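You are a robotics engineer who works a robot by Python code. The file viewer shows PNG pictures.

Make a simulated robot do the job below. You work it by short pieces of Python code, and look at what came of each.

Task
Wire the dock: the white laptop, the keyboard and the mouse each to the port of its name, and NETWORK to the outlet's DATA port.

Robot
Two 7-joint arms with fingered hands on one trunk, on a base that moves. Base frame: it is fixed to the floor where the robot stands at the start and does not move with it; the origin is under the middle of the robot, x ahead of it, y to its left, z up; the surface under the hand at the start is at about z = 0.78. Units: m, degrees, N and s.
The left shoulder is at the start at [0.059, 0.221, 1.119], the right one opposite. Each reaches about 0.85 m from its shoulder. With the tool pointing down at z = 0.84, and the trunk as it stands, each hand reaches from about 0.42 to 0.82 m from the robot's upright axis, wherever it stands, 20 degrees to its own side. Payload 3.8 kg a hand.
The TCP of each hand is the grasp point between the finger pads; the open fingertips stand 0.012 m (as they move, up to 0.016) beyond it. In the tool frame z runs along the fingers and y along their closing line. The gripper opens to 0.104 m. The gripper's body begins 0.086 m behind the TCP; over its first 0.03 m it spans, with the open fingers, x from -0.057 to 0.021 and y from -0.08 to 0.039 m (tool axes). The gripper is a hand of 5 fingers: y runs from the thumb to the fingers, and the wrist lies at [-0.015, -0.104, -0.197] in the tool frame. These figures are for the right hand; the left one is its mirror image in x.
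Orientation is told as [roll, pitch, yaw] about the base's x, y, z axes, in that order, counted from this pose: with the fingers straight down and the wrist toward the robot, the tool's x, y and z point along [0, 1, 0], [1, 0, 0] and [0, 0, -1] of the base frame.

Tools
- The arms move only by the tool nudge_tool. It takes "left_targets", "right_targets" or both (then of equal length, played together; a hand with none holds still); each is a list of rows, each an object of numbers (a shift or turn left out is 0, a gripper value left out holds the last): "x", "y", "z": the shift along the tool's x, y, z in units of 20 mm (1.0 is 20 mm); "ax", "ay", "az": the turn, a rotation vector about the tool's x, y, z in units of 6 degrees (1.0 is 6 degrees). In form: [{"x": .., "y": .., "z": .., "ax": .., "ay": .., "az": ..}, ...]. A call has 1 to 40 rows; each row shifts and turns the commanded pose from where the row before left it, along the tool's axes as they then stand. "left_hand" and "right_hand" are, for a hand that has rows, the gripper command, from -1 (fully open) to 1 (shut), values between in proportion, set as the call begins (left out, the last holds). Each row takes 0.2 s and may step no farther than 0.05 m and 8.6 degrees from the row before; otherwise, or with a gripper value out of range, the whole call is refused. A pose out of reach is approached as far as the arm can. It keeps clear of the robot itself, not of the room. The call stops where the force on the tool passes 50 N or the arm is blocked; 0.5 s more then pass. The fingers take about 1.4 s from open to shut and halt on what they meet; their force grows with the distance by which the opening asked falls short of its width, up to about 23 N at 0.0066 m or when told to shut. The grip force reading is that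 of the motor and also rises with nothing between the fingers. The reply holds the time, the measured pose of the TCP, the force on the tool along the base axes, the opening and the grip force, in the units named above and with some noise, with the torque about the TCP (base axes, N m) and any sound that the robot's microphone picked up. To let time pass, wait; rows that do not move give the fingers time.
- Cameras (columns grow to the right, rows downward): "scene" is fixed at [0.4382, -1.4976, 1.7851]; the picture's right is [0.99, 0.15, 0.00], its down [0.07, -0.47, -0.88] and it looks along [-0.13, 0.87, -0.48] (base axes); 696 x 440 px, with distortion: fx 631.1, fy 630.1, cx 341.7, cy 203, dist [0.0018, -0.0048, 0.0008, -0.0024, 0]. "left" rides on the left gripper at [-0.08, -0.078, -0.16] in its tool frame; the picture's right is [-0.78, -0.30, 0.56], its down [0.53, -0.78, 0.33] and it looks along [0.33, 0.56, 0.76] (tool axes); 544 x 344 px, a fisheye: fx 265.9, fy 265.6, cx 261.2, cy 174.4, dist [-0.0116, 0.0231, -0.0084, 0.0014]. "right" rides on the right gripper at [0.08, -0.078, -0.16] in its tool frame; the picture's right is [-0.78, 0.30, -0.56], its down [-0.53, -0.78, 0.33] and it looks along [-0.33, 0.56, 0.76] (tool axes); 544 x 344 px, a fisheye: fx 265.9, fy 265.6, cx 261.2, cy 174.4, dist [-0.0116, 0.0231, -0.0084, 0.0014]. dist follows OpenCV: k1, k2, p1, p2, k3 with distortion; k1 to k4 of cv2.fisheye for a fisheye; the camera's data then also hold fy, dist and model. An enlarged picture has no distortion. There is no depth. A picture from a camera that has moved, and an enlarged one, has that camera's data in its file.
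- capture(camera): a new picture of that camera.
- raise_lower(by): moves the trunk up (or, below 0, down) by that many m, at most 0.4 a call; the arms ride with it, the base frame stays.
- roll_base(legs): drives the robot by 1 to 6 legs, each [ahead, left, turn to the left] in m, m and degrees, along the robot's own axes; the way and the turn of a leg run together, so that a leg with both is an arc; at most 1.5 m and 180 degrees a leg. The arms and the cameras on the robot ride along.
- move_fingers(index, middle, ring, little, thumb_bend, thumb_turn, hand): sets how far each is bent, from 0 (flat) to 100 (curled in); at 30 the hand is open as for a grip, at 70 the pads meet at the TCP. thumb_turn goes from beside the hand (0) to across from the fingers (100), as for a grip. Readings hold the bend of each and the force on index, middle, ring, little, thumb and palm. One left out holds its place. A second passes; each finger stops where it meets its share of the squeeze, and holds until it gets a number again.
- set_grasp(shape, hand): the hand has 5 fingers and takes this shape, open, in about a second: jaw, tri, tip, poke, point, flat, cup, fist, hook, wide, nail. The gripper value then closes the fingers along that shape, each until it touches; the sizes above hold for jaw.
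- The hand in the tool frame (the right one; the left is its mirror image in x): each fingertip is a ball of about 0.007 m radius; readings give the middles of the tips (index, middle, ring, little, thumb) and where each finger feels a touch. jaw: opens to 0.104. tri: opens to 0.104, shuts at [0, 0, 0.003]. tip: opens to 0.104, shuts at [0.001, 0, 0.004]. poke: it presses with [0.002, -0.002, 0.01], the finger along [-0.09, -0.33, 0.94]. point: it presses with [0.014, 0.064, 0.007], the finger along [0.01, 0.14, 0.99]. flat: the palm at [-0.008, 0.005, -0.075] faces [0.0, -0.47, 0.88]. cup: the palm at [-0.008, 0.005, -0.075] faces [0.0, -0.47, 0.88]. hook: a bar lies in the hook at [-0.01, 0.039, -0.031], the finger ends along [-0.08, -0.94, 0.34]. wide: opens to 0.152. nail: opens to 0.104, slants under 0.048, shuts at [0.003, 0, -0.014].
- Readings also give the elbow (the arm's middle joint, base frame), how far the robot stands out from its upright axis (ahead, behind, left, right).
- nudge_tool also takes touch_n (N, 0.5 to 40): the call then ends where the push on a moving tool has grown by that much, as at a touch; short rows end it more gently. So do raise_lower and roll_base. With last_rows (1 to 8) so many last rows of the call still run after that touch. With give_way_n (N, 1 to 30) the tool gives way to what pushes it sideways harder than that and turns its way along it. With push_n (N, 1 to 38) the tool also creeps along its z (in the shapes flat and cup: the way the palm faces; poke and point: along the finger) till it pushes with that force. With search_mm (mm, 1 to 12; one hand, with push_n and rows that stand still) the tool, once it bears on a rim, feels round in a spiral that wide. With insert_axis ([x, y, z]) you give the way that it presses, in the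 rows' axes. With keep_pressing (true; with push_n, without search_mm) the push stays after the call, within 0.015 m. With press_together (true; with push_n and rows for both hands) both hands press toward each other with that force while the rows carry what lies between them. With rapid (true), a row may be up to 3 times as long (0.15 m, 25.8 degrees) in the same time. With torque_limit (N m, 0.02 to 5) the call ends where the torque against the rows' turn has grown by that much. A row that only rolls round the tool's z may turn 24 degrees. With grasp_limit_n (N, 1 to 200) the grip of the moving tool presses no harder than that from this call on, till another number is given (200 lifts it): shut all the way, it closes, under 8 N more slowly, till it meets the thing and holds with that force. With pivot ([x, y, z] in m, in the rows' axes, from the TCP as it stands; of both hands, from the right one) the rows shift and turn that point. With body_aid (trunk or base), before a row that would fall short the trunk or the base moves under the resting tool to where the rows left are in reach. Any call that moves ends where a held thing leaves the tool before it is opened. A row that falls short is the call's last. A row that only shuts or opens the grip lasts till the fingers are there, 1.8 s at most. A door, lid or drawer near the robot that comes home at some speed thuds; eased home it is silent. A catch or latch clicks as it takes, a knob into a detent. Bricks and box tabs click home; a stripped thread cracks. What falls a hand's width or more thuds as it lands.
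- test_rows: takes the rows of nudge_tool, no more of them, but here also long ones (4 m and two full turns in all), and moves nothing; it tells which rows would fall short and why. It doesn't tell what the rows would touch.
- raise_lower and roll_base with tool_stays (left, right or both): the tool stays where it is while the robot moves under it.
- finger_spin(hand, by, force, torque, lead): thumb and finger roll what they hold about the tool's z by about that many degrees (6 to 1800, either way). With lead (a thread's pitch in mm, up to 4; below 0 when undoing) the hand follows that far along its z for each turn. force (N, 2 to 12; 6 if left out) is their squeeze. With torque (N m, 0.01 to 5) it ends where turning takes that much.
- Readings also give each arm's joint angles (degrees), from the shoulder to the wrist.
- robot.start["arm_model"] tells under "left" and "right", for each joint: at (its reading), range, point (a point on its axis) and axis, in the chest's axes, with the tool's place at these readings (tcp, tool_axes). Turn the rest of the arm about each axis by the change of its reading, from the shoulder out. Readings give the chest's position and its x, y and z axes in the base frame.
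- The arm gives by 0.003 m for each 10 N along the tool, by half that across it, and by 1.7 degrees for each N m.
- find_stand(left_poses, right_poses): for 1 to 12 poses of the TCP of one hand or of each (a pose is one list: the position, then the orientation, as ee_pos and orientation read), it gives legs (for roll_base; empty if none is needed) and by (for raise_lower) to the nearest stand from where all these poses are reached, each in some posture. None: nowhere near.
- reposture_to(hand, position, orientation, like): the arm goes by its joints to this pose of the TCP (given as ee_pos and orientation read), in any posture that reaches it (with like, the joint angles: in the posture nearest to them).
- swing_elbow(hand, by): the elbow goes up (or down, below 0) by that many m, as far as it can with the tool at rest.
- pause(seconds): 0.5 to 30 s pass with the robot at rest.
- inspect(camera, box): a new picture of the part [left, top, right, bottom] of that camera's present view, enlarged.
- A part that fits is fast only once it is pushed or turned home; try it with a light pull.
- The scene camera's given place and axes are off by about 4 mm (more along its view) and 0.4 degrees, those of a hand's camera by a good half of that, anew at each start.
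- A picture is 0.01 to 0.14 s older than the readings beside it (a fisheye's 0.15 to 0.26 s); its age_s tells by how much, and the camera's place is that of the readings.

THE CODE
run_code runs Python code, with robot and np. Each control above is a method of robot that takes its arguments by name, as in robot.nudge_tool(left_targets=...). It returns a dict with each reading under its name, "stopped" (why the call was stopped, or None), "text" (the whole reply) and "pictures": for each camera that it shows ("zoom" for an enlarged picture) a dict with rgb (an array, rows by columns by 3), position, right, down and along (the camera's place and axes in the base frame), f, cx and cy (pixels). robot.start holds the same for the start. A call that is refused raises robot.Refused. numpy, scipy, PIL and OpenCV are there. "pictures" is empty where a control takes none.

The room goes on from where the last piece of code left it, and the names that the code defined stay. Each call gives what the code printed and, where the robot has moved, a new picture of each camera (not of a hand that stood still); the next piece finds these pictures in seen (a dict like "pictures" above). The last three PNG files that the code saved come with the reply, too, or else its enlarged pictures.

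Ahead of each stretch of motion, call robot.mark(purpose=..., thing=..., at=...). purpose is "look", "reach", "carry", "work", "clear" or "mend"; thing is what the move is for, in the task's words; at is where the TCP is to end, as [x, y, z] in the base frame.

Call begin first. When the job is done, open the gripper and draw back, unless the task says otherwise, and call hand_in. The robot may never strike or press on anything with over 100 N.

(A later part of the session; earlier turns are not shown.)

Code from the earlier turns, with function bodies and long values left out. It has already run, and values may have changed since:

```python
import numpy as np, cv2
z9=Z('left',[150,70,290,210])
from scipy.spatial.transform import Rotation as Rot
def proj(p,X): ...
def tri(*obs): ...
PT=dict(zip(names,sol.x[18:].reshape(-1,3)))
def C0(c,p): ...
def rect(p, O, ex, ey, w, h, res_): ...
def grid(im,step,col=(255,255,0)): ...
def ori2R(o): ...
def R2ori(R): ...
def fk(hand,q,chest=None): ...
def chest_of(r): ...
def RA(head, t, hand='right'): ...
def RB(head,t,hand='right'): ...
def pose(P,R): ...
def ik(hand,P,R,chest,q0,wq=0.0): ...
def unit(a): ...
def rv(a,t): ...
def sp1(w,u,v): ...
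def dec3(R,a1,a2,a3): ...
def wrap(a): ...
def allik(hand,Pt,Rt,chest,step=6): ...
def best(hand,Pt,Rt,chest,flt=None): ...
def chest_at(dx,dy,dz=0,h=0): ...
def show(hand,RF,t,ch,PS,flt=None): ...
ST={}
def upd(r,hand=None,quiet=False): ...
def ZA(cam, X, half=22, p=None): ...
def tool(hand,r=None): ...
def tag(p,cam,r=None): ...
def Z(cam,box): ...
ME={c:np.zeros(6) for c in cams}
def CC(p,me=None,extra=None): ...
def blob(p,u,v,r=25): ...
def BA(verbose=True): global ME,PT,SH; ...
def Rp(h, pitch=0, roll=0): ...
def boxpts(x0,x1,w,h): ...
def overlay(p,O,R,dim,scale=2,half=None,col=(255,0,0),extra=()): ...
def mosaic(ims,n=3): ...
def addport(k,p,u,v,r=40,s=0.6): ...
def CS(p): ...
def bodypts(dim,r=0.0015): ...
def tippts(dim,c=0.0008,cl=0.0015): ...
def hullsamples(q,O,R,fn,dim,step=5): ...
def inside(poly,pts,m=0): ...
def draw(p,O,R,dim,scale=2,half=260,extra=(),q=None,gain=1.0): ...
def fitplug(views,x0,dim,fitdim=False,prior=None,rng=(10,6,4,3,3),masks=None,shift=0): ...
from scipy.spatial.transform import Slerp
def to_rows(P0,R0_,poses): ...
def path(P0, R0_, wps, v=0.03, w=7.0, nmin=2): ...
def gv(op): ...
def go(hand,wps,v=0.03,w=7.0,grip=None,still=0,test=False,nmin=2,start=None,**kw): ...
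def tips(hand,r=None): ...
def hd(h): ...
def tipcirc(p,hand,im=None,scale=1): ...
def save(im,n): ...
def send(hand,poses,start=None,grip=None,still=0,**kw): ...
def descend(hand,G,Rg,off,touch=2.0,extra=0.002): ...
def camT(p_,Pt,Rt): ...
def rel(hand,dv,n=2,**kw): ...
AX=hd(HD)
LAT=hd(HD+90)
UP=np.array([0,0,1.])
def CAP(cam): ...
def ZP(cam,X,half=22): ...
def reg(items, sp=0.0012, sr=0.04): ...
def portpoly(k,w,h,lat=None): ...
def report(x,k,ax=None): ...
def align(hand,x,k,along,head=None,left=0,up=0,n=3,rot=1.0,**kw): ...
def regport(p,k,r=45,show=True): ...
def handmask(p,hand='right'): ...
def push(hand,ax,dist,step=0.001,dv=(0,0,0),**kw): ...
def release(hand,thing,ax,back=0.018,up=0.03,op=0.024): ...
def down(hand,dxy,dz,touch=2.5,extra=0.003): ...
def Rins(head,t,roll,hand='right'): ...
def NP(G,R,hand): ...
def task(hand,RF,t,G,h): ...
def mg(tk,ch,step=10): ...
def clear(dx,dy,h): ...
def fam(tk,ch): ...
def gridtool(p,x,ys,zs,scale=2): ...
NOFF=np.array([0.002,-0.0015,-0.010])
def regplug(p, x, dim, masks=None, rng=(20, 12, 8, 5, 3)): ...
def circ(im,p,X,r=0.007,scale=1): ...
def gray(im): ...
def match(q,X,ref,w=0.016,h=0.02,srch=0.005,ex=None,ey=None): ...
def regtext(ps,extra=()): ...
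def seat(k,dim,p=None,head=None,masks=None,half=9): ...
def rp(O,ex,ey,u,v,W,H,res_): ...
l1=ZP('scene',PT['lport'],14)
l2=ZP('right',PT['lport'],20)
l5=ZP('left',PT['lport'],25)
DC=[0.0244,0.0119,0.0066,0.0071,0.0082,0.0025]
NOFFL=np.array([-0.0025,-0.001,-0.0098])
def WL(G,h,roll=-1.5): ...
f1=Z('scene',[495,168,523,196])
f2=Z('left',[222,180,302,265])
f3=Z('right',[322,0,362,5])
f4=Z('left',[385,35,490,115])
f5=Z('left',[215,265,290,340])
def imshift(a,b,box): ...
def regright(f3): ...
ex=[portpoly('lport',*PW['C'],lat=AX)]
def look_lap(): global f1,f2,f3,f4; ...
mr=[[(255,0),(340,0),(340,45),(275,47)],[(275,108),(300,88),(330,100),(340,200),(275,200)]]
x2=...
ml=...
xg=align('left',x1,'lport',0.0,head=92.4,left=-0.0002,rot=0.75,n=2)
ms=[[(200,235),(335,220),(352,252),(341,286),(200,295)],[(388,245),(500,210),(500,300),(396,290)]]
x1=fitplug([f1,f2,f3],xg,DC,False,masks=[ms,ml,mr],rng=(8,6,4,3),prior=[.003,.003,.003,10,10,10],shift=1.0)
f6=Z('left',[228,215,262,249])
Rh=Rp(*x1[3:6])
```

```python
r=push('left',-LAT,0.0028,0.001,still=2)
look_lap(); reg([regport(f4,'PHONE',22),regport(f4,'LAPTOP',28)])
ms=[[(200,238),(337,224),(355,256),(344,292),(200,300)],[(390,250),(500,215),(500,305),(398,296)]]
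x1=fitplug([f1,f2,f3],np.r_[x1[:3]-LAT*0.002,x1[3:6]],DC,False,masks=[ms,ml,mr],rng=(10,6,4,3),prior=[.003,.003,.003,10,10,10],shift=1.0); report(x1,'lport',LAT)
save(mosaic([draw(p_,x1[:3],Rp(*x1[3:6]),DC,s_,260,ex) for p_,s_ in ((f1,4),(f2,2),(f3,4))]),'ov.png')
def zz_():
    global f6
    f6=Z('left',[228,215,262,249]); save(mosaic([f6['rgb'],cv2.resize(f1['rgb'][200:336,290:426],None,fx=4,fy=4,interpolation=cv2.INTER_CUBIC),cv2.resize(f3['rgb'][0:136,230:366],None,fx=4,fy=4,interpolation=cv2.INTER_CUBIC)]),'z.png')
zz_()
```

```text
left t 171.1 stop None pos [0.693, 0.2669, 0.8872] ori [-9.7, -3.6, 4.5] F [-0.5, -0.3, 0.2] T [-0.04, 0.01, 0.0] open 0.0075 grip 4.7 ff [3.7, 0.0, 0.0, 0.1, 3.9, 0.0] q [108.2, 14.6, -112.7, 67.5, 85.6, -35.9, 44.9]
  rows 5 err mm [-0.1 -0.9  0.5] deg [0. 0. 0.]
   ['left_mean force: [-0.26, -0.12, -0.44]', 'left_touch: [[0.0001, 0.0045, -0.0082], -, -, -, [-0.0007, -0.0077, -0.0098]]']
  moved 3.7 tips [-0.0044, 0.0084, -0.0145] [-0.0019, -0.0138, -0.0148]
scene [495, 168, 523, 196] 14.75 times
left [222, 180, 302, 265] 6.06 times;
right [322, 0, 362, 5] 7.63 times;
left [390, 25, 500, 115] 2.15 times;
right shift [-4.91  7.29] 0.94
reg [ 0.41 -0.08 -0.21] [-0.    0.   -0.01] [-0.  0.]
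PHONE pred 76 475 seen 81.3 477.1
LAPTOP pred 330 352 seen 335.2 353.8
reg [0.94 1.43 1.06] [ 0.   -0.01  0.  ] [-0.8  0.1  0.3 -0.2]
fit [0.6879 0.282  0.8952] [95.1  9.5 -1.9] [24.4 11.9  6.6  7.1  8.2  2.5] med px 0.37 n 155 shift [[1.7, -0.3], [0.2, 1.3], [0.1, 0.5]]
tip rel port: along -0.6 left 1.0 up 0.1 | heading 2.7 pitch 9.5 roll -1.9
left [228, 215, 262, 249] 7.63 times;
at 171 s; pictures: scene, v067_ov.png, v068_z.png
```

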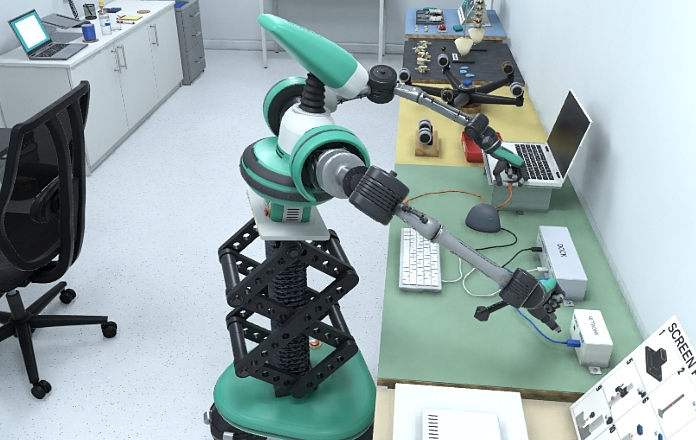

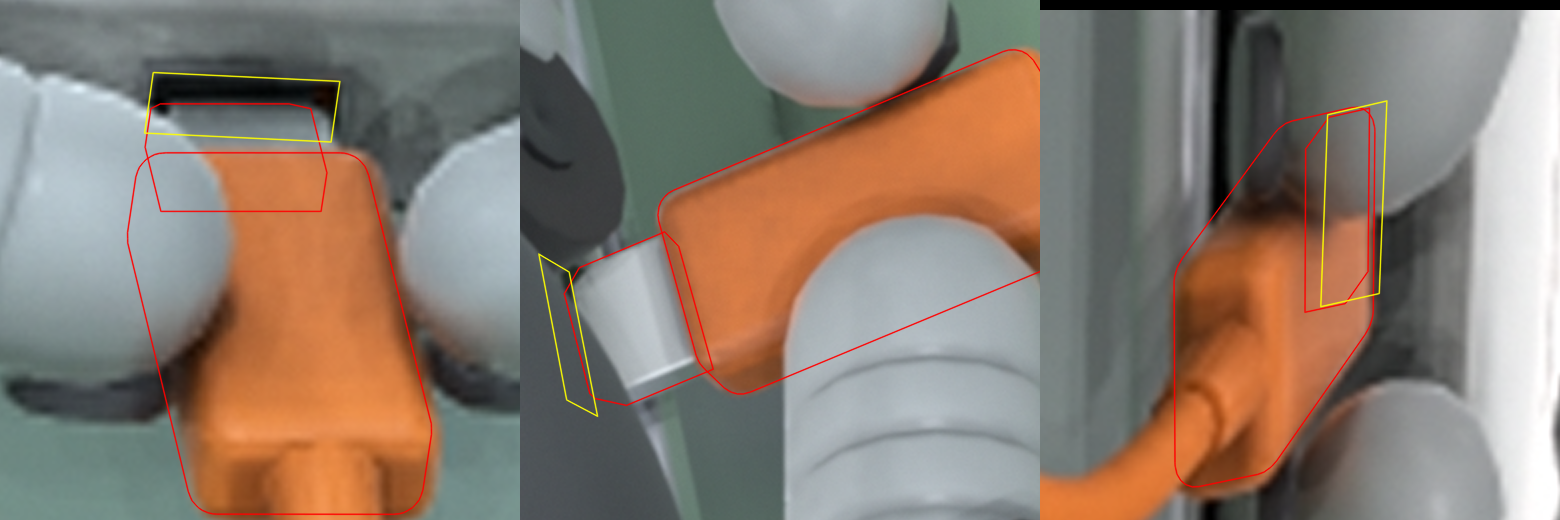

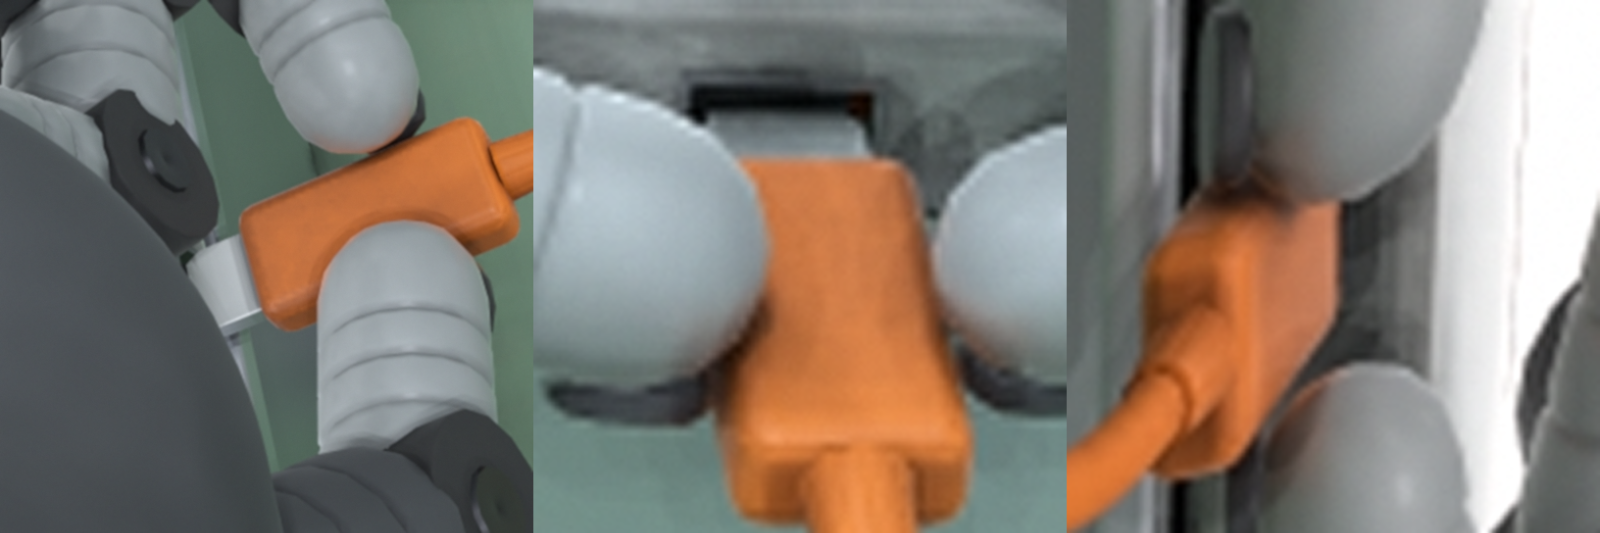

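```python
robot.mark(purpose='work',thing='laptop cable plug',at=(tool('left')[0]+LAT*0.008).tolist())
Pt,Rt=tool('left')
poses=[(Pt+LAT*s+AX*0.00025+UP*(0.0002+max(0,s-0.002)*0.25),Rt) for s in (0.001,0.002,0.003,0.004,0.005,0.006)]
r=send('left',poses,touch_n=2.5,still=1); print((tool('left')[0]-Pt)*1000)
look_lap(); reg([regport(f4,'PHONE',22),regport(f4,'LAPTOP',28)])
ms=[[(200,232),(335,218),(353,250),(342,286),(200,295)],[(388,244),(500,210),(500,300),(396,290)],[(320,205),(390,205),(390,232),(320,232)]]
x1=fitplug([f1,f2,f3],np.r_[x1[:3]+LAT*0.004+UP*0.0004,x1[3],7,x1[5]],DC,False,masks=[ms,ml+[[(100,270),(150,270),(165,380),(100,380)]],mr],rng=(10,6,4,3),prior=[.003,.003,.003,10,10,10],shift=0.7); report(x1,'lport',LAT)
save(mosaic([draw(p_,x1[:3],Rp(*x1[3:6]),DC,s_,260,ex) for p_,s_ in ((f1,4),(f2,2),(f3,4))]),'ov.png'); zz_()
```

```text
left t 172.7 stop None pos [0.6934, 0.2725, 0.8875] ori [-9.7, -3.6, 4.5] F [0.4, -2.6, -1.1] T [0.02, 0.0, 0.01] open 0.0071 grip 5.1 ff [3.9, 0.0, 0.1, 0.0, 3.9, 0.0] q [108.2, 15.2, -112.4, 67.5, 86.0, -36.1, 43.9]
  rows 7 err mm [ 0.4 -0.4 -0.9] deg [0. 0. 0.]
   ['left_touch: [[0.001, 0.0034, -0.0072], -, -, -, [0.0011, -0.0086, -0.0072]]']
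[0.4 5.6 0.3]
scene [495, 168, 523, 196] 14.75 times
left [222, 180, 302, 265] 6.06 times;
right [322, 0, 362, 5] 7.63 times;
left [390, 25, 500, 115] 2.15 times;
right shift [-4.86  6.48] 0.87
reg [ 0.52 -0.09 -0.17] [-0.   -0.   -0.01] [-0.  0.]
PHONE pred 90 471 seen 89.7 474.5
LAPTOP pred 346 346 seen 343.9 351.0
reg [ 0.45 -0.56  1.26] [-0.01 -0.01  0.  ] [-0.1  0.2  0.1 -0.4]
fit [0.6892 0.2855 0.894 ] [ 91.5   6.5 -12.7] [24.4 11.9  6.6  7.1  8.2  2.5] med px 0.3 n 118 shift [[0.1, 1.3], [-0.1, 0.0], [0.2, -0.1]]
tip rel port: along 2.8 left -0.8 up -1.5 | heading -0.9 pitch 6.5 roll -12.7
left [228, 215, 262, 249] 7.63 times;
at 173 s; pictures: scene, left, v069_ov.png, v070_z.png
```

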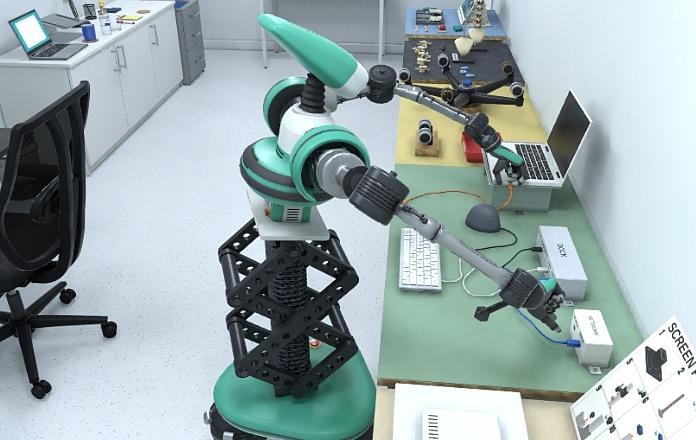

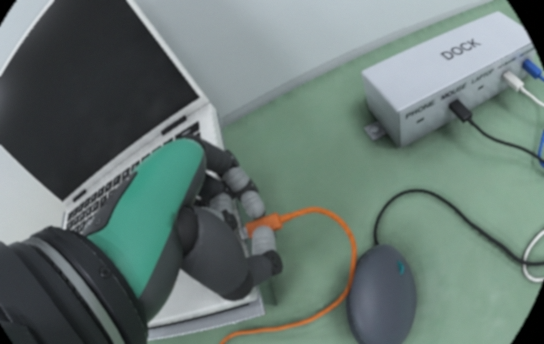

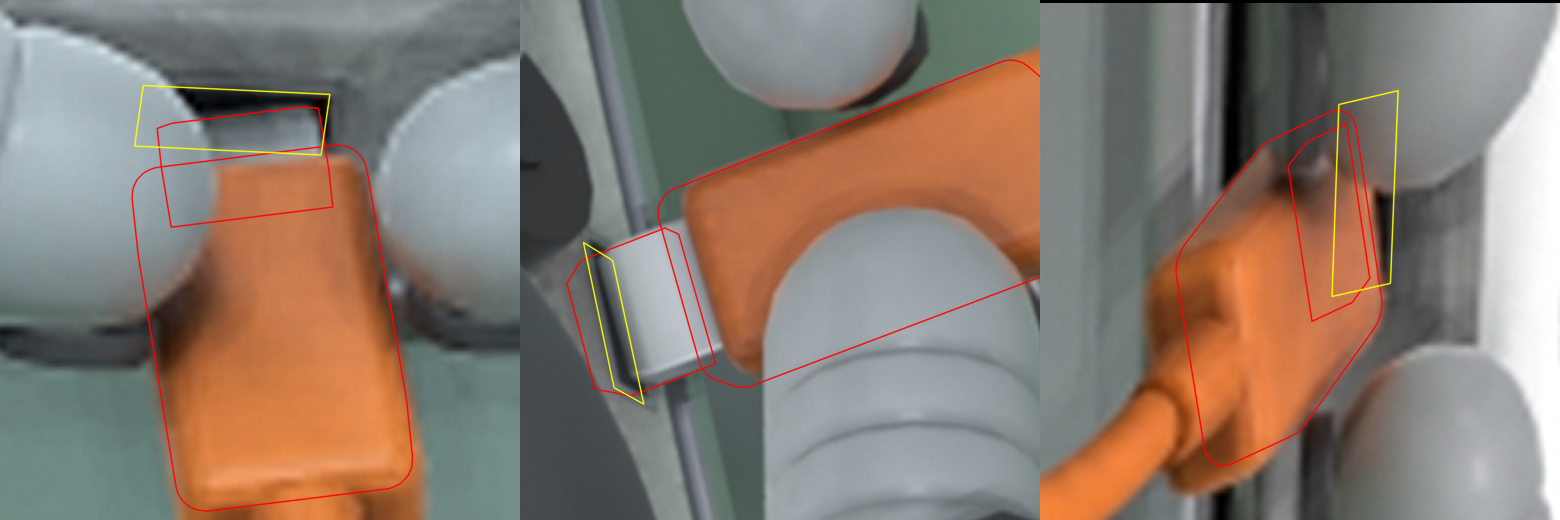

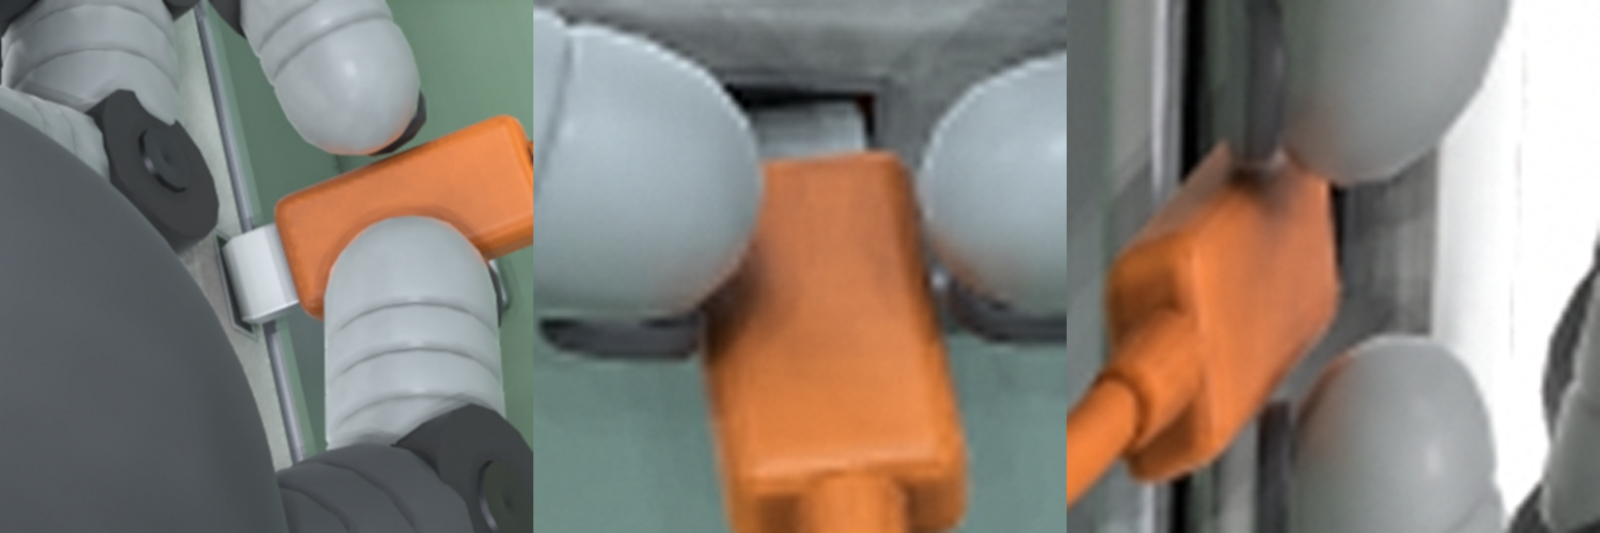

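```python
ZT=PT['lport'][2]+0.0068
APX=PT['lport']-AX*0.050; APX[2]=ZT
ims=[grid(rect(q,APX,AX,LAT,0.05,0.05,0.000125),40) for q in (CC(l5),CS(z9),CS(f5),CC(l1))]
save(mosaic(ims,4),'corner.png'); print(APX)
ims=[grid(rect(q,APX,AX,UP,0.05,0.03,0.000125),40) for q in (CC(l1),CS(l2))]; save(mosaic(ims,2),'corner2.png')
```

```text
[0.6384 0.2876 0.9031]
at 173 s; pictures: v071_corner.png, v072_corner2.png
```

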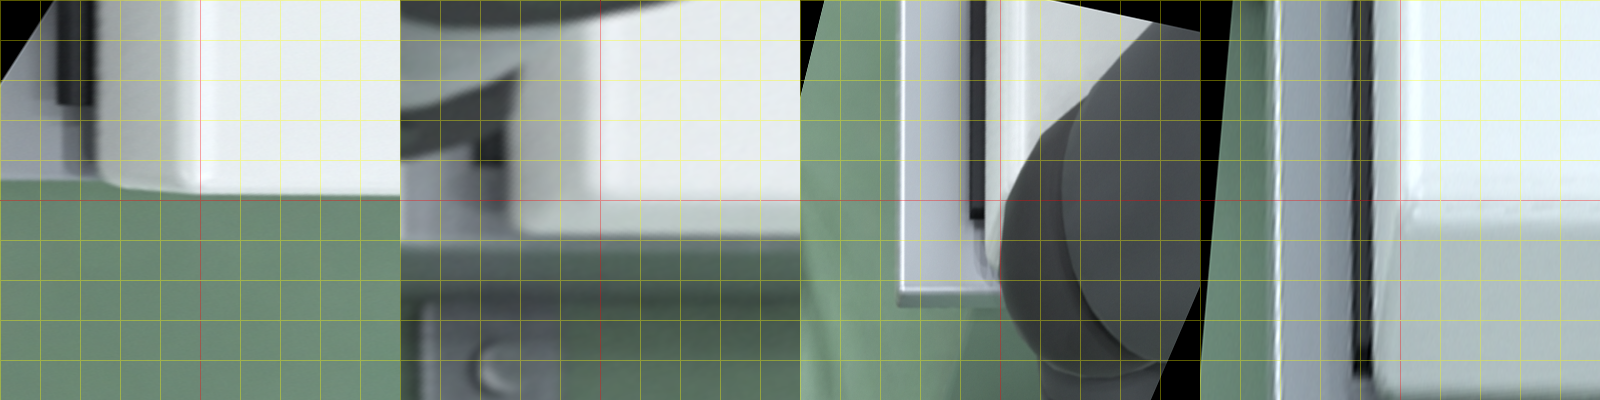

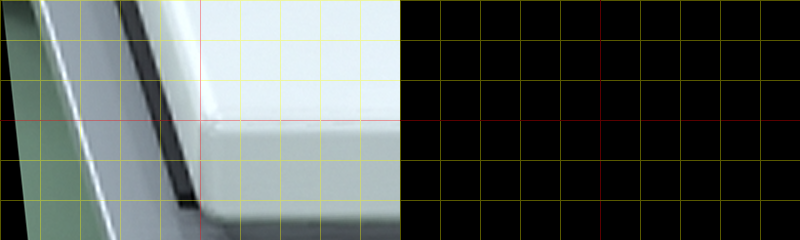

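```python
import inspect as _i
ps=CAP('scene'); pl=CAP('left')
save(cv2.resize(ps['rgb'],None,fx=2,fy=2,interpolation=cv2.INTER_CUBIC),'s.png')
save(cv2.resize(pl['rgb'],None,fx=2,fy=2,interpolation=cv2.INTER_CUBIC),'l.png')
look_lap(); zz_()
print(tool('left')); print(tips('left')); print(APX, NOFF, NOFFL)
print({k:v for k,v in ST.items() if k.startswith('left')})
```

```text
scene [495, 168, 523, 196] 14.75 times
left [222, 180, 302, 265] 6.06 times;
right [322, 0, 362, 5] 7.63 times;
left [390, 25, 500, 115] 2.15 times;
right shift [-4.85  6.47] 0.89
reg [ 0.52 -0.09 -0.17] [-0.   -0.   -0.01] [-0.  0.]
left [228, 215, 262, 249] 7.63 times;
(array([0.6934, 0.2725, 0.8875]), array([[-0.0668,  0.995 ,  0.0749],
       [ 0.9835,  0.0783, -0.1631],
       [-0.1682,  0.0628, -0.9838]]))
(array([[-0.0044,  0.0084, -0.0145],
       [-0.0025, -0.0134, -0.0139]]), array([[0.701 , 0.2712, 0.903 ],
       [0.6792, 0.2713, 0.9008]]))
[0.6384 0.2876 0.9031] [ 0.002  -0.0015 -0.01  ] [-0.0025 -0.001  -0.0098]
{'left_ee_pos': [0.6934, 0.2725, 0.8875], 'left_orientation': [-9.7, -3.6, 4.5], 'left_ft_force': [0.4, -2.6, -1.1], 'left_ft_torque': [0.02, 0.0, 0.01], 'left_opening': 0.0071, 'left_gripper_force': 5.1, 'left_shape': 'nail', 'left_bend': [75.0, 100.0, 100.0, 100.0, 50.0, 100.0], 'left_finger forces': [3.9, 0.0, 0.1, 0.0, 3.9, 0.0], 'left_fingertips': [[-0.0044, 0.0084, -0.0145], [0.0095, -0.0029, -0.0568], [0.0255, -0.0051, -0.0634], [0.036, -0.0064, -0.0687], [-0.0025, -0.0134, -0.0139]], 'left_joint angles': [108.2, 15.2, -112.4, 67.5, 86.0, -36.1, 43.9], 'left_elbow': [0.2714, 0.4216, 1.1509], 'left_mean force': [-0.26, -0.12, -0.44], "left joints allow a turn about the tool's z of": [50.0, -70.0], 'left_touch': [[0.001, 0.0034, -0.0072], None, None, None, [0.0011, -0.0086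, -0.0072]]}
at 173 s; pictures: v073_s.png, v074_l.png, v075_z.png
```

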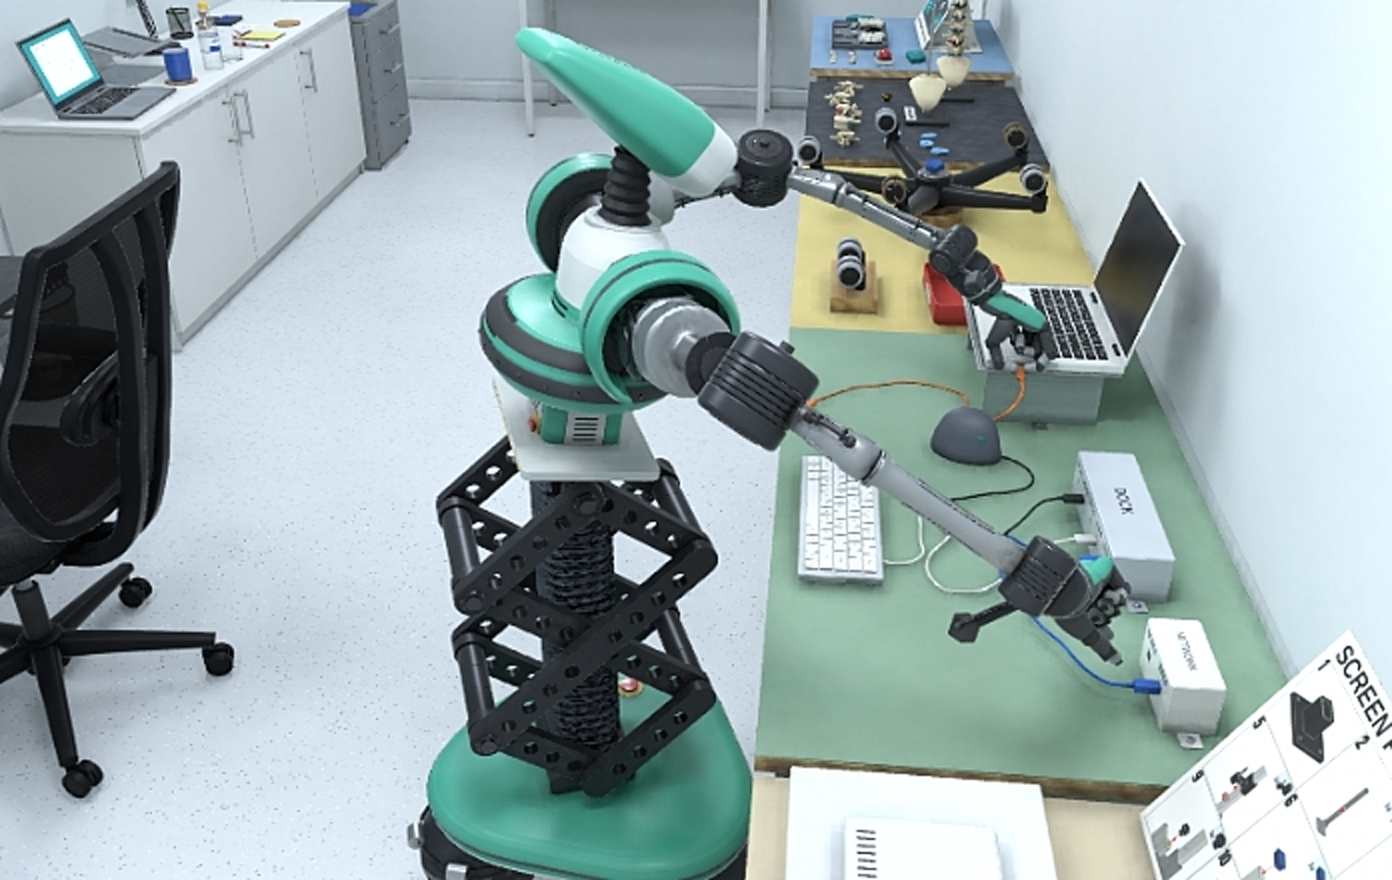

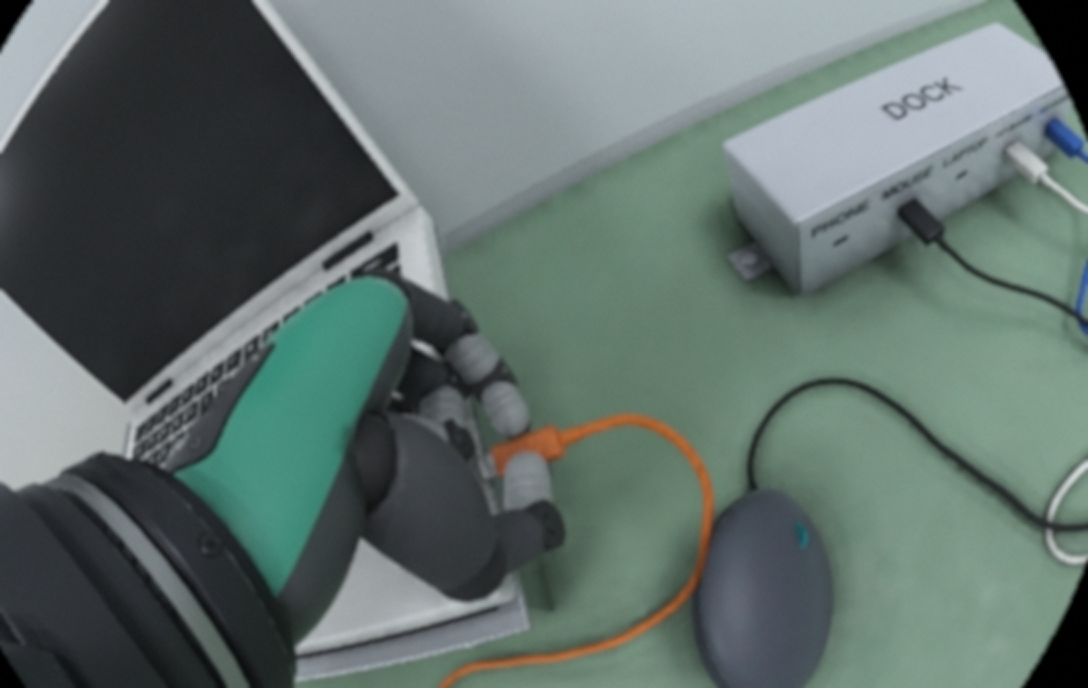

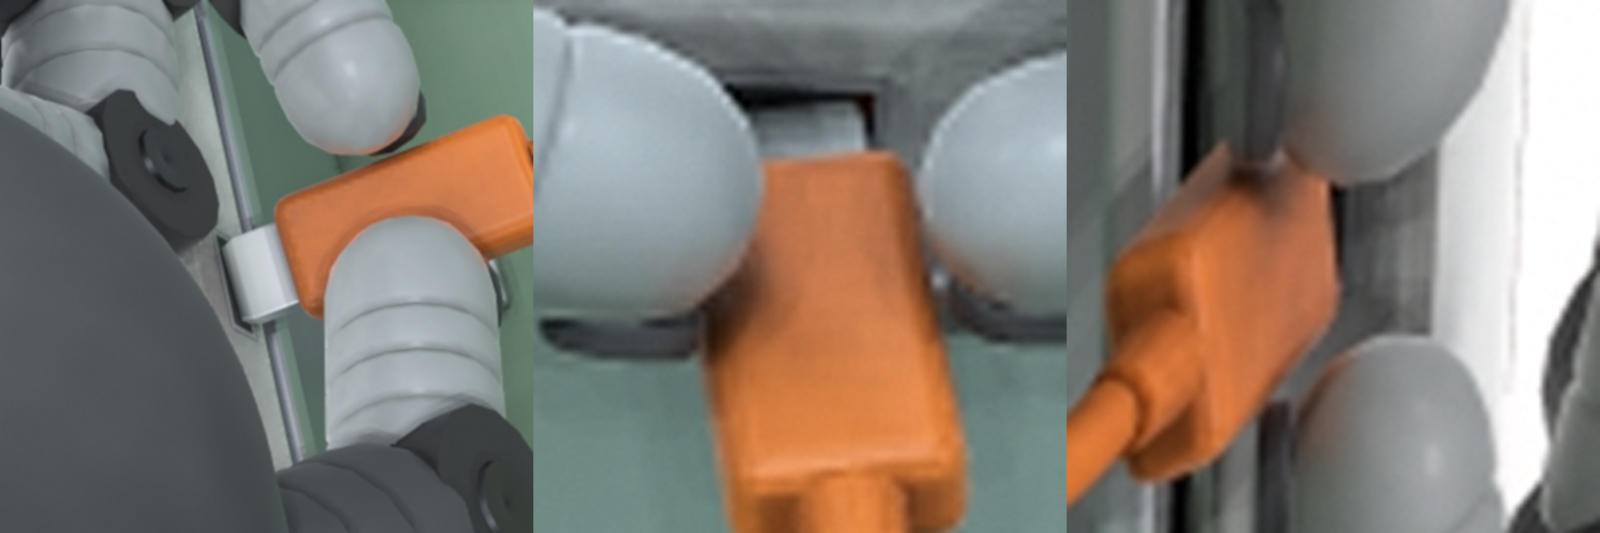

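```python
Pt,Rt=tool('left')
hC=47.4
RC=rv(hd(hC),np.radians(-2))@RA(hC,3,'left')
pin=np.array([-0.002,-0.0025,-0.0072])   # pinch point between nails in tool frame
Gc=APX+0.0045*hd(hC)+UP*(0.0033+0.010)
PC=Gc-RC@pin
print(PC,R2ori(RC))
Rm_=Slerp([0,1],Rot.from_matrix([Rt,RC]))
wps=[(Pt-LAT*0.008+UP*0.001,Rt),(Pt-LAT*0.010+UP*0.022+[-0.012,0,0],Rm_(0.3).as_matrix()),(PC+UP*0.003+[0.012,-0.006,0],Rm_(0.85).as_matrix()),(PC,RC)]
poses=go('left',wps,v=0.012,w=5,test=True)
for P_,R_ in poses: print(P_.round(4),np.round(R2ori(R_),1))
```

```text
[0.645  0.2908 0.9094] [  3.   -2.  -42.6]
13 every row is in reach
left fingertips at the last pose, as now bent (base frame): [[0.647, 0.282, 0.925], [0.645, 0.3, 0.968], [0.654, 0.313, 0.976], [0.66, 0.321, 0.981], [0.631, 0.299, 0.924]]
[0.6937 0.2672 0.8879] [-9.7 -3.6  4.5]
[0.6931 0.2638 0.8908] [-9.1 -3.8  2.1]
[0.6896 0.263  0.8988] [-7.9 -4.  -2.3]
[0.6848 0.2626 0.9069] [-6.6 -4.2 -6.7]
[0.6806 0.2626 0.9098] [ -5.4  -4.2 -11.1]
[0.6768 0.2645 0.9107] [ -4.2  -4.2 -15.5]
[0.6731 0.2681 0.9114] [ -3.   -4.1 -19.9]
[0.6693 0.2727 0.9119] [ -1.8  -3.9 -24.3]
[0.665  0.2777 0.9122] [ -0.6  -3.6 -28.6]
[0.6602 0.2824 0.9124] [  0.6  -3.2 -33. ]
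[0.6544 0.2864 0.9121] [  1.7  -2.7 -37.4]
[0.6479 0.2895 0.9103] [  2.6  -2.2 -41.1]
[0.645  0.2908 0.9094] [  3.   -2.  -42.6]
at 173 s; pictures: scene
```

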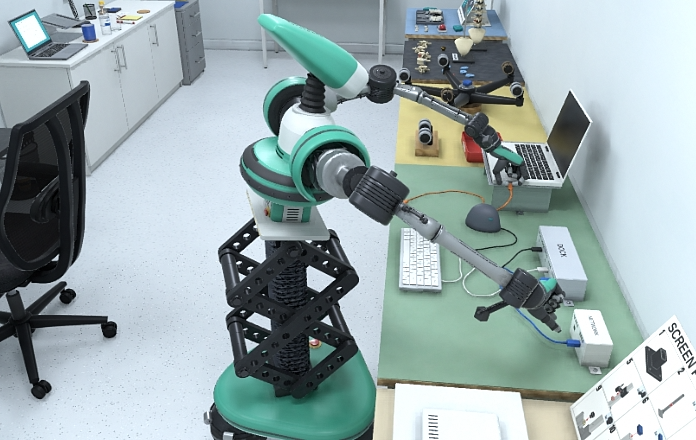

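```python
robot.mark(purpose='mend',thing='laptop cable plug',at=PC.tolist())
wps=[(Pt-LAT*0.008+UP*0.001,Rt),(Pt-LAT*0.010+UP*0.024+[-0.012,0,0],Rm_(0.3).as_matrix()),(PC+UP*0.005+[0.012,-0.006,0],Rm_(0.85).as_matrix()),(PC,RC)]
r=go('left',wps,v=0.012,w=5,still=2)
g1=ZP('scene',APX+[0.002,0.002,0.006],20); g2=Z('left',[215,170,315,280]); g3=ZP('right',APX+[0,0,0.006],14)
save(mosaic([g1['rgb'],g2['rgb'],g3['rgb']]),'m.png')
```

```text
left t 175.9 stop None pos [0.6443, 0.291, 0.9105] ori [2.9, -2.0, -42.6] F [-0.6, 0.4, -0.4] T [-0.01, 0.0, -0.01] open 0.0076 grip 4.8 ff [3.6, 0.1, 0.0, 0.1, 3.5, 0.1] q [100.7, 23.7, -94.5, 67.3, 108.3, -50.2, -30.4]
  rows 15 err mm [-0.7  0.2  1.1] deg [-0.07  0.07 -0.  ]
   ["left joints allow a turn about the tool's z of: [40.0, -140.0]", 'left_touch: [[0.0013, 0.0043, -0.0081], -, -, -, [0.001, -0.0081, -0.0074]]']
scene [473, 157, 513, 197] 10.99 times
left [215, 170, 315, 280] 4.61 times;
Traceback (most recent call last):
  File "code113", line 5, in <module>
    g1=ZP('scene',APX+[0.002,0.002,0.006],20); g2=Z('left',[215,170,315,280]); g3=ZP('right',APX+[0,0,0.006],14)
                                                                                  ~~^^^^^^^^^^^^^^^^^^^^^^^^^^^^
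  File "code31", line 10, in ZP
    return Z(cam,[int(max(0,u-half)),int(max(0,v-half)),int(min(W,u+half)),int(min(H,v+half))])
  File "code16", line 14, in Z
    r=robot.inspect(camera=cam,box=box); p=tag(r['pictures']['zoom'],cam); print(cam,box,r['text'][:11]); return p
Refused: -19 is not a number from 0 to 344
at 176 s; pictures: scene, left, 370_zoom.png, 371_zoom.png
```

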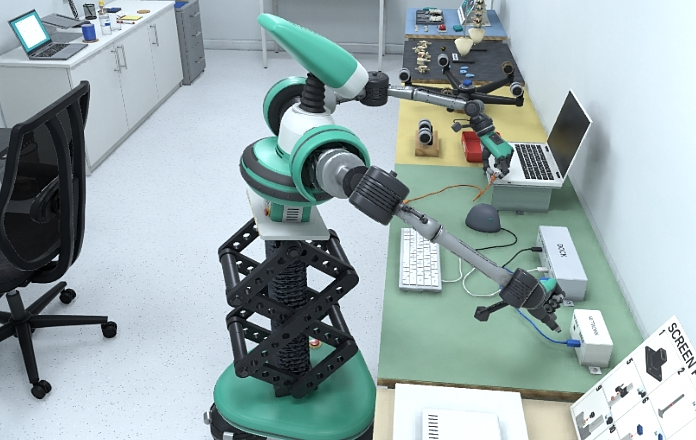

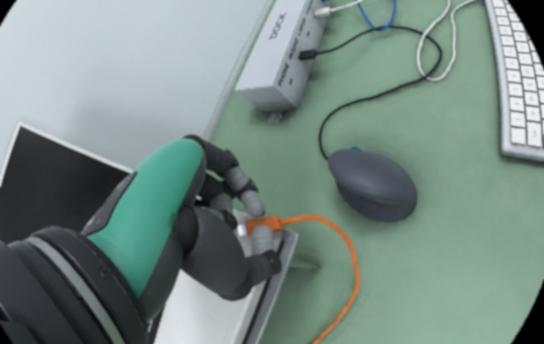

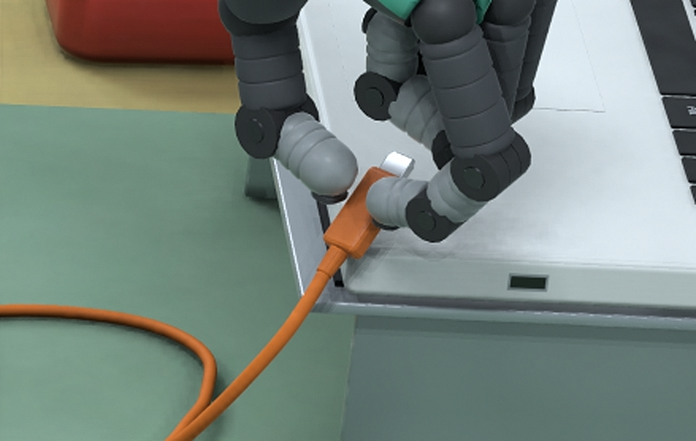

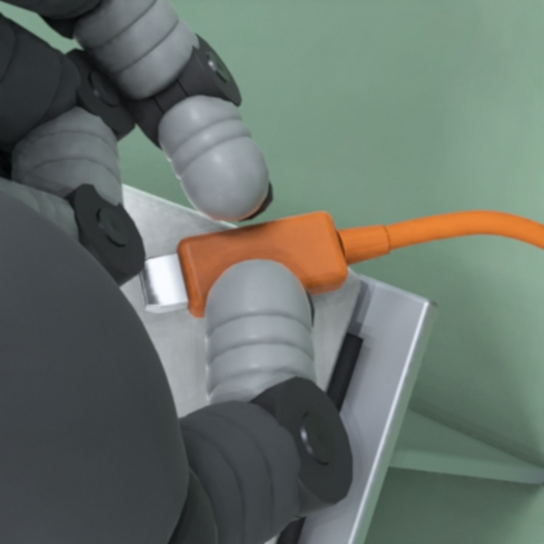

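```python
g1=Z('scene',[480,164,508,192]); g2=Z('left',[225,200,305,280])
Pt,Rt=tool('left')
G=Pt+Rt@pin
x0=np.r_[G+0.011*Rp(47.4,18,-5)[:,0],47.4,18,-5]
def fm(p,grow=1.05):
    q=CC(p); out=[]
    for X in tips('left')[1]:
        u,v=proj(q,X)[0]; rad=grow*0.007*q['f']/((X-q['position'])@q['along'])
        out.append([(u+rad*np.cos(a),v+rad*np.sin(a)) for a in np.linspace(0,2*np.pi,16,endpoint=False)])
    return out
edge=[APX+0.03*AX,APX,APX+0.03*LAT]
ims=[]
for p in (g1,g2):
    im=draw(p,x0[:3],Rp(*x0[3:6]),DC,2,0,[np.array(edge)]); ims.append(tipcirc(p,'left',im,2))
save(ims[0],'a.png'); save(ims[1],'b.png')
```

```text
scene [480, 164, 508, 192] 14.75 times
left [225, 200, 305, 280] 6.23 times;
at 176 s; pictures: v076_a.png, v077_b.png
```

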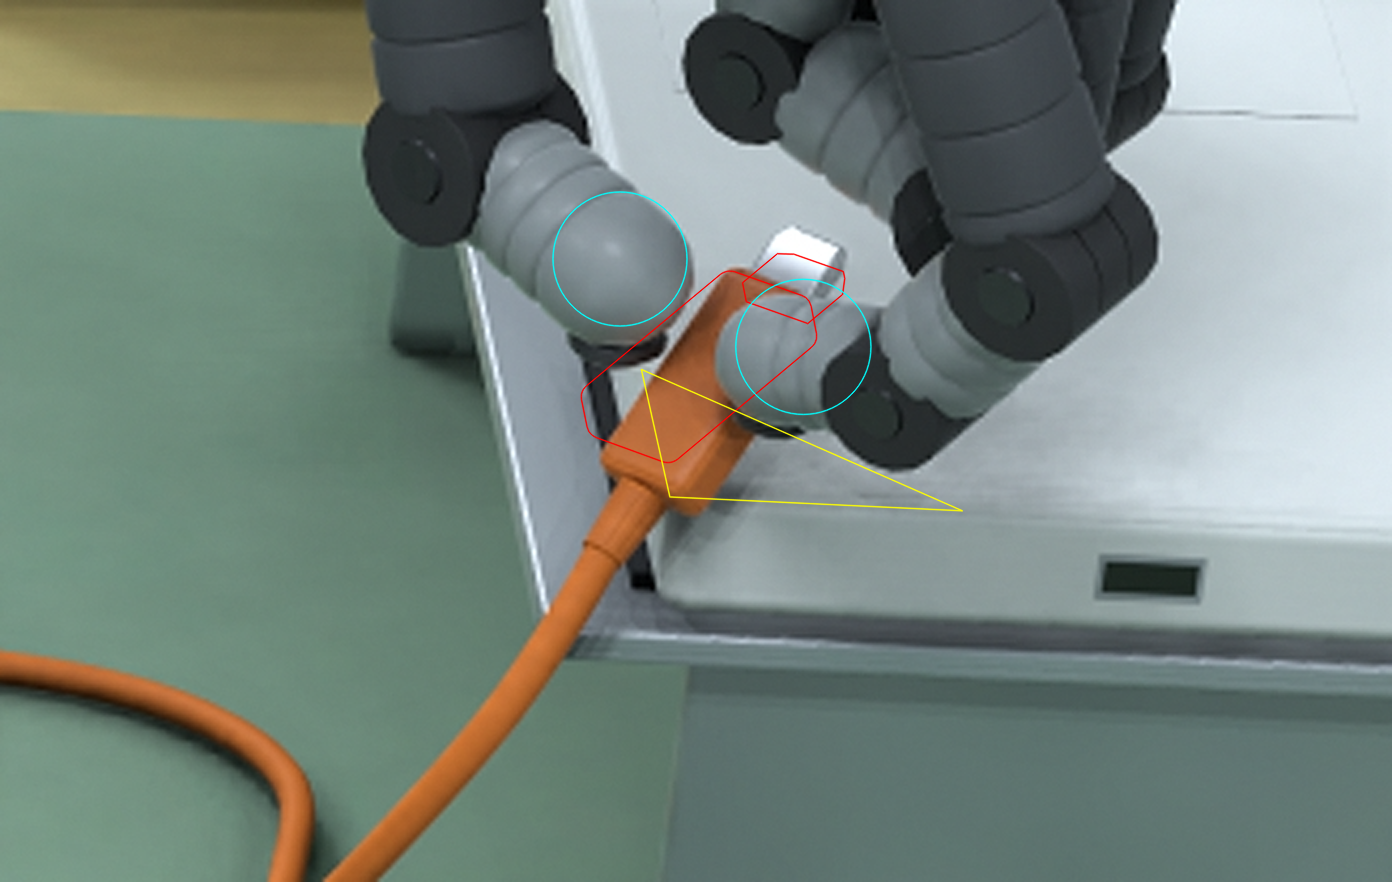

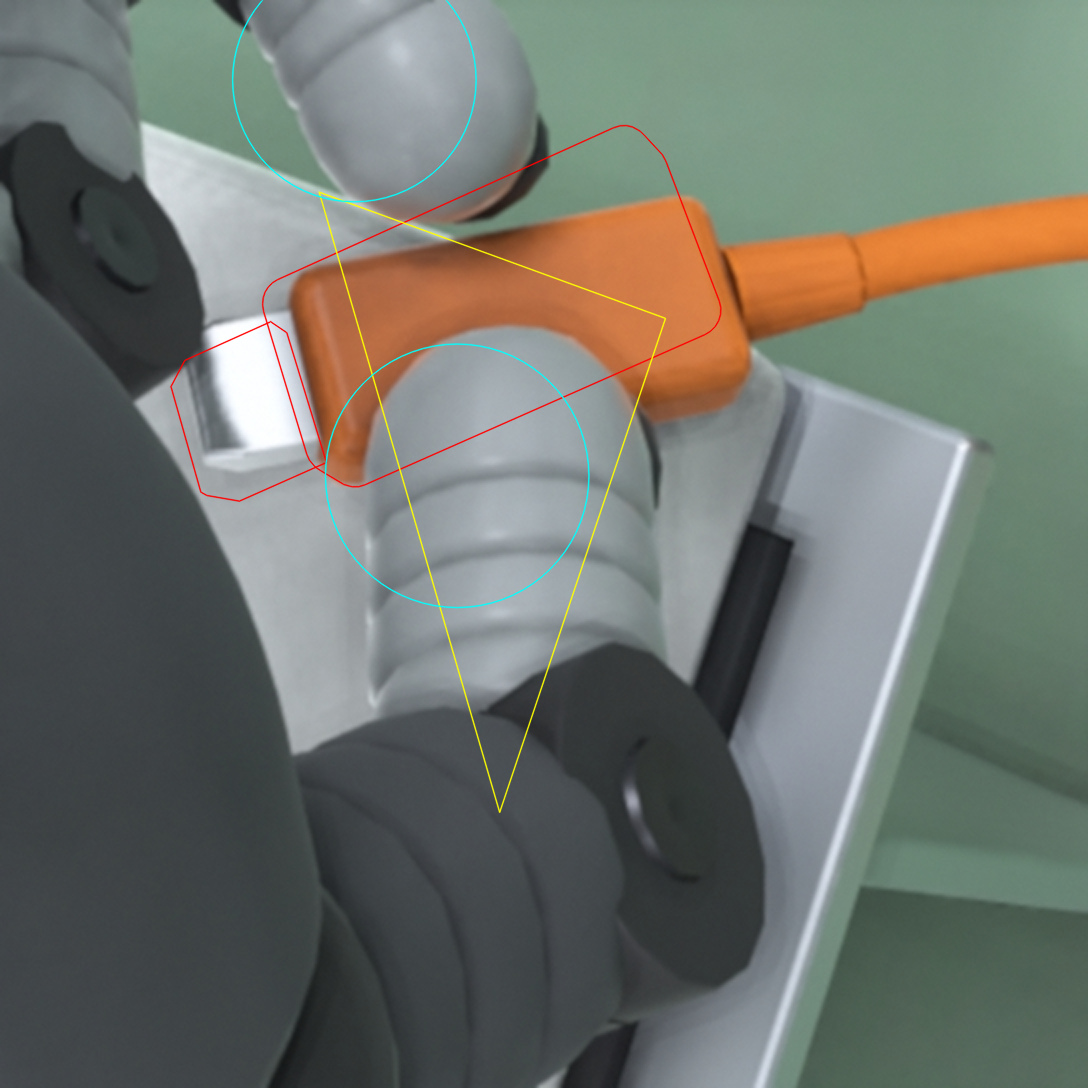

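```python
print(ME)
g4=Z('left',[265,0,345,100]); g5=Z('left',[235,190,315,290])
ims=[]
for p in (g4,):
    im=p['rgb'].copy()
    for k in ('PHONE','LAPTOP'):
        for q,c in ((CC(p),(255,0,0)),(p,(0,0,255))):
            u,v=proj(q,PT[k])[0]; cv2.circle(im,(int(u),int(v)),3,c,1); print(k,round(u,1),round(v,1))
    ims.append(im)
im=g5['rgb'].copy()
for q,c in ((CC(g5),(255,0,0)),(g5,(0,0,255))):
    cv2.polylines(im,[proj(q,np.array(edge)).astype(np.int32)],False,c,1)
    for X in tips('left')[1]:
        u,v=proj(q,X)[0]; rad=0.007*q['f']/((X-q['position'])@q['along']); cv2.circle(im,(int(u),int(v)),int(rad),c,1)
ims.append(im)
save(mosaic(ims),'m.png'); print(g2['shot'],g4['shot'],g5['shot'])
```

```text
{'scene': array([-0.0009, -0.0017, -0.0016, -0.0065, -0.0002, -0.003 ]), 'right': array([-0.0005, -0.0003,  0.001 , -0.0007, -0.0033, -0.0046]), 'left': array([-0.0027, -0.0018, -0.0037,  0.0002, -0.0014,  0.0027])}
left [265, 0, 345, 100] 3.96 times;
left [235, 190, 315, 290] 4.94 times;
PHONE 179.6 461.1
PHONE 185.8 450.4
LAPTOP 265.3 221.7
LAPTOP 273.0 207.9
('left', np.float64(0.522), np.float64(0.281), np.float64(1.062)) ('left', np.float64(0.522), np.float64(0.281), np.float64(1.062)) ('left', np.float64(0.522), np.float64(0.281), np.float64(1.062))
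at 176 s; pictures: v078_m.png
```

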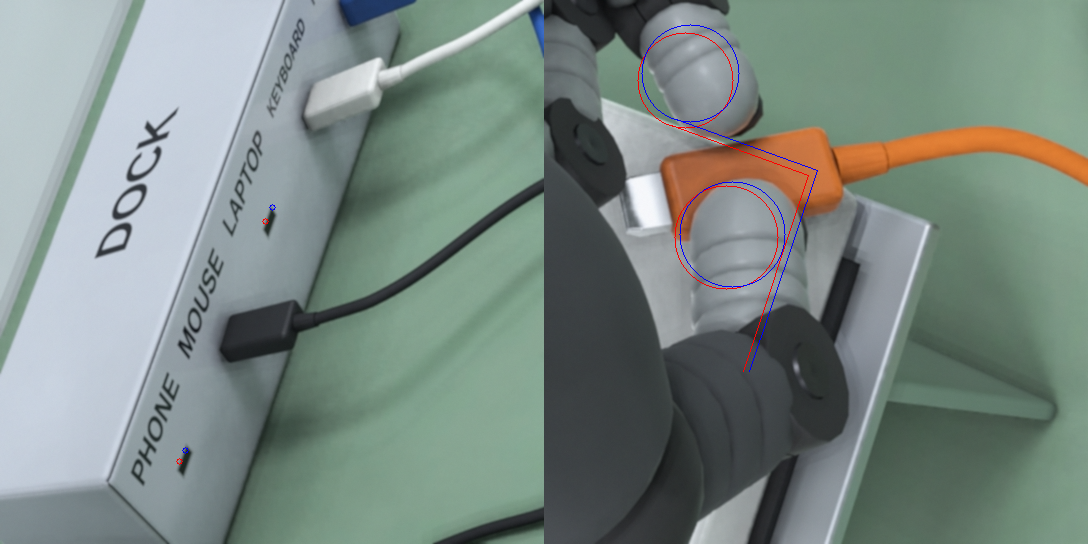

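```python
reg([regport(g4,'PHONE',22),regport(g4,'LAPTOP',22)])
mS=[[(240,60),(350,100),(345,170),(280,185),(230,130)],[(358,150),(440,140),(440,220),(370,222)]]
mL=[[(182,230),(200,180),(255,160),(310,180),(332,215),(332,400),(182,400)],[(0,60),(60,60),(104,140),(100,175),(60,200),(0,200)]]
x0=np.r_[G+0.011*Rp(47.4,40,-5)[:,0],47.4,40,-5]
xc=fitplug([g1,g2],x0,DC,False,masks=[mS,mL],rng=(20,12,8,5,3),prior=[.003,.003,.003,10,10,10],shift=6)
save(mosaic([draw(p,xc[:3],Rp(*xc[3:6]),DC,2,330,[np.array(edge)]) for p in (g1,g2)]),'m.png')
Rc=Rp(*xc[3:6]); print('pinch in plug',(Rc.T@(G-xc[:3])*1000).round(1))
for s in (0,0.006,0.011,0.018,0.0244):
    X=xc[:3]+Rc@[-s,0,-0.0033]; d=X-APX; print(s,(d@hd(hC)*1000).round(1),(d@hd(hC+90)*1000).round(1),(d[2]*1000).round(1))
d=G-APX; print('pinch',(d@hd(hC)*1000).round(1),(d@hd(hC+90)*1000).round(1),(d[2]*1000).round(1))
```

```text
PHONE pred 179 461 seen 184.5 460.9
LAPTOP pred 265 221 seen 269.3 222.0
reg [0.9  0.69 1.05] [-0.   -0.01  0.  ] [-0.6  0.2  0.4 -0.2]
fit [0.648  0.2984 0.9218] [45.7 44.  -5.3] [24.4 11.9  6.6  7.1  8.2  2.5] med px 0.31 n 151 shift [[0.6, -0.9], [0.7, 1.1]]
pinch in plug [-10.5  -0.2   4.1]
0 16.8 -0.2 16.3
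0.006 12.5 -0.0 12.2
0.011 8.9 0.1 8.7
0.018 3.8 0.2 3.8
0.0244 -0.8 0.4 -0.6
pinch 4.1 0.7 14.4
at 176 s; pictures: v079_m.png
```

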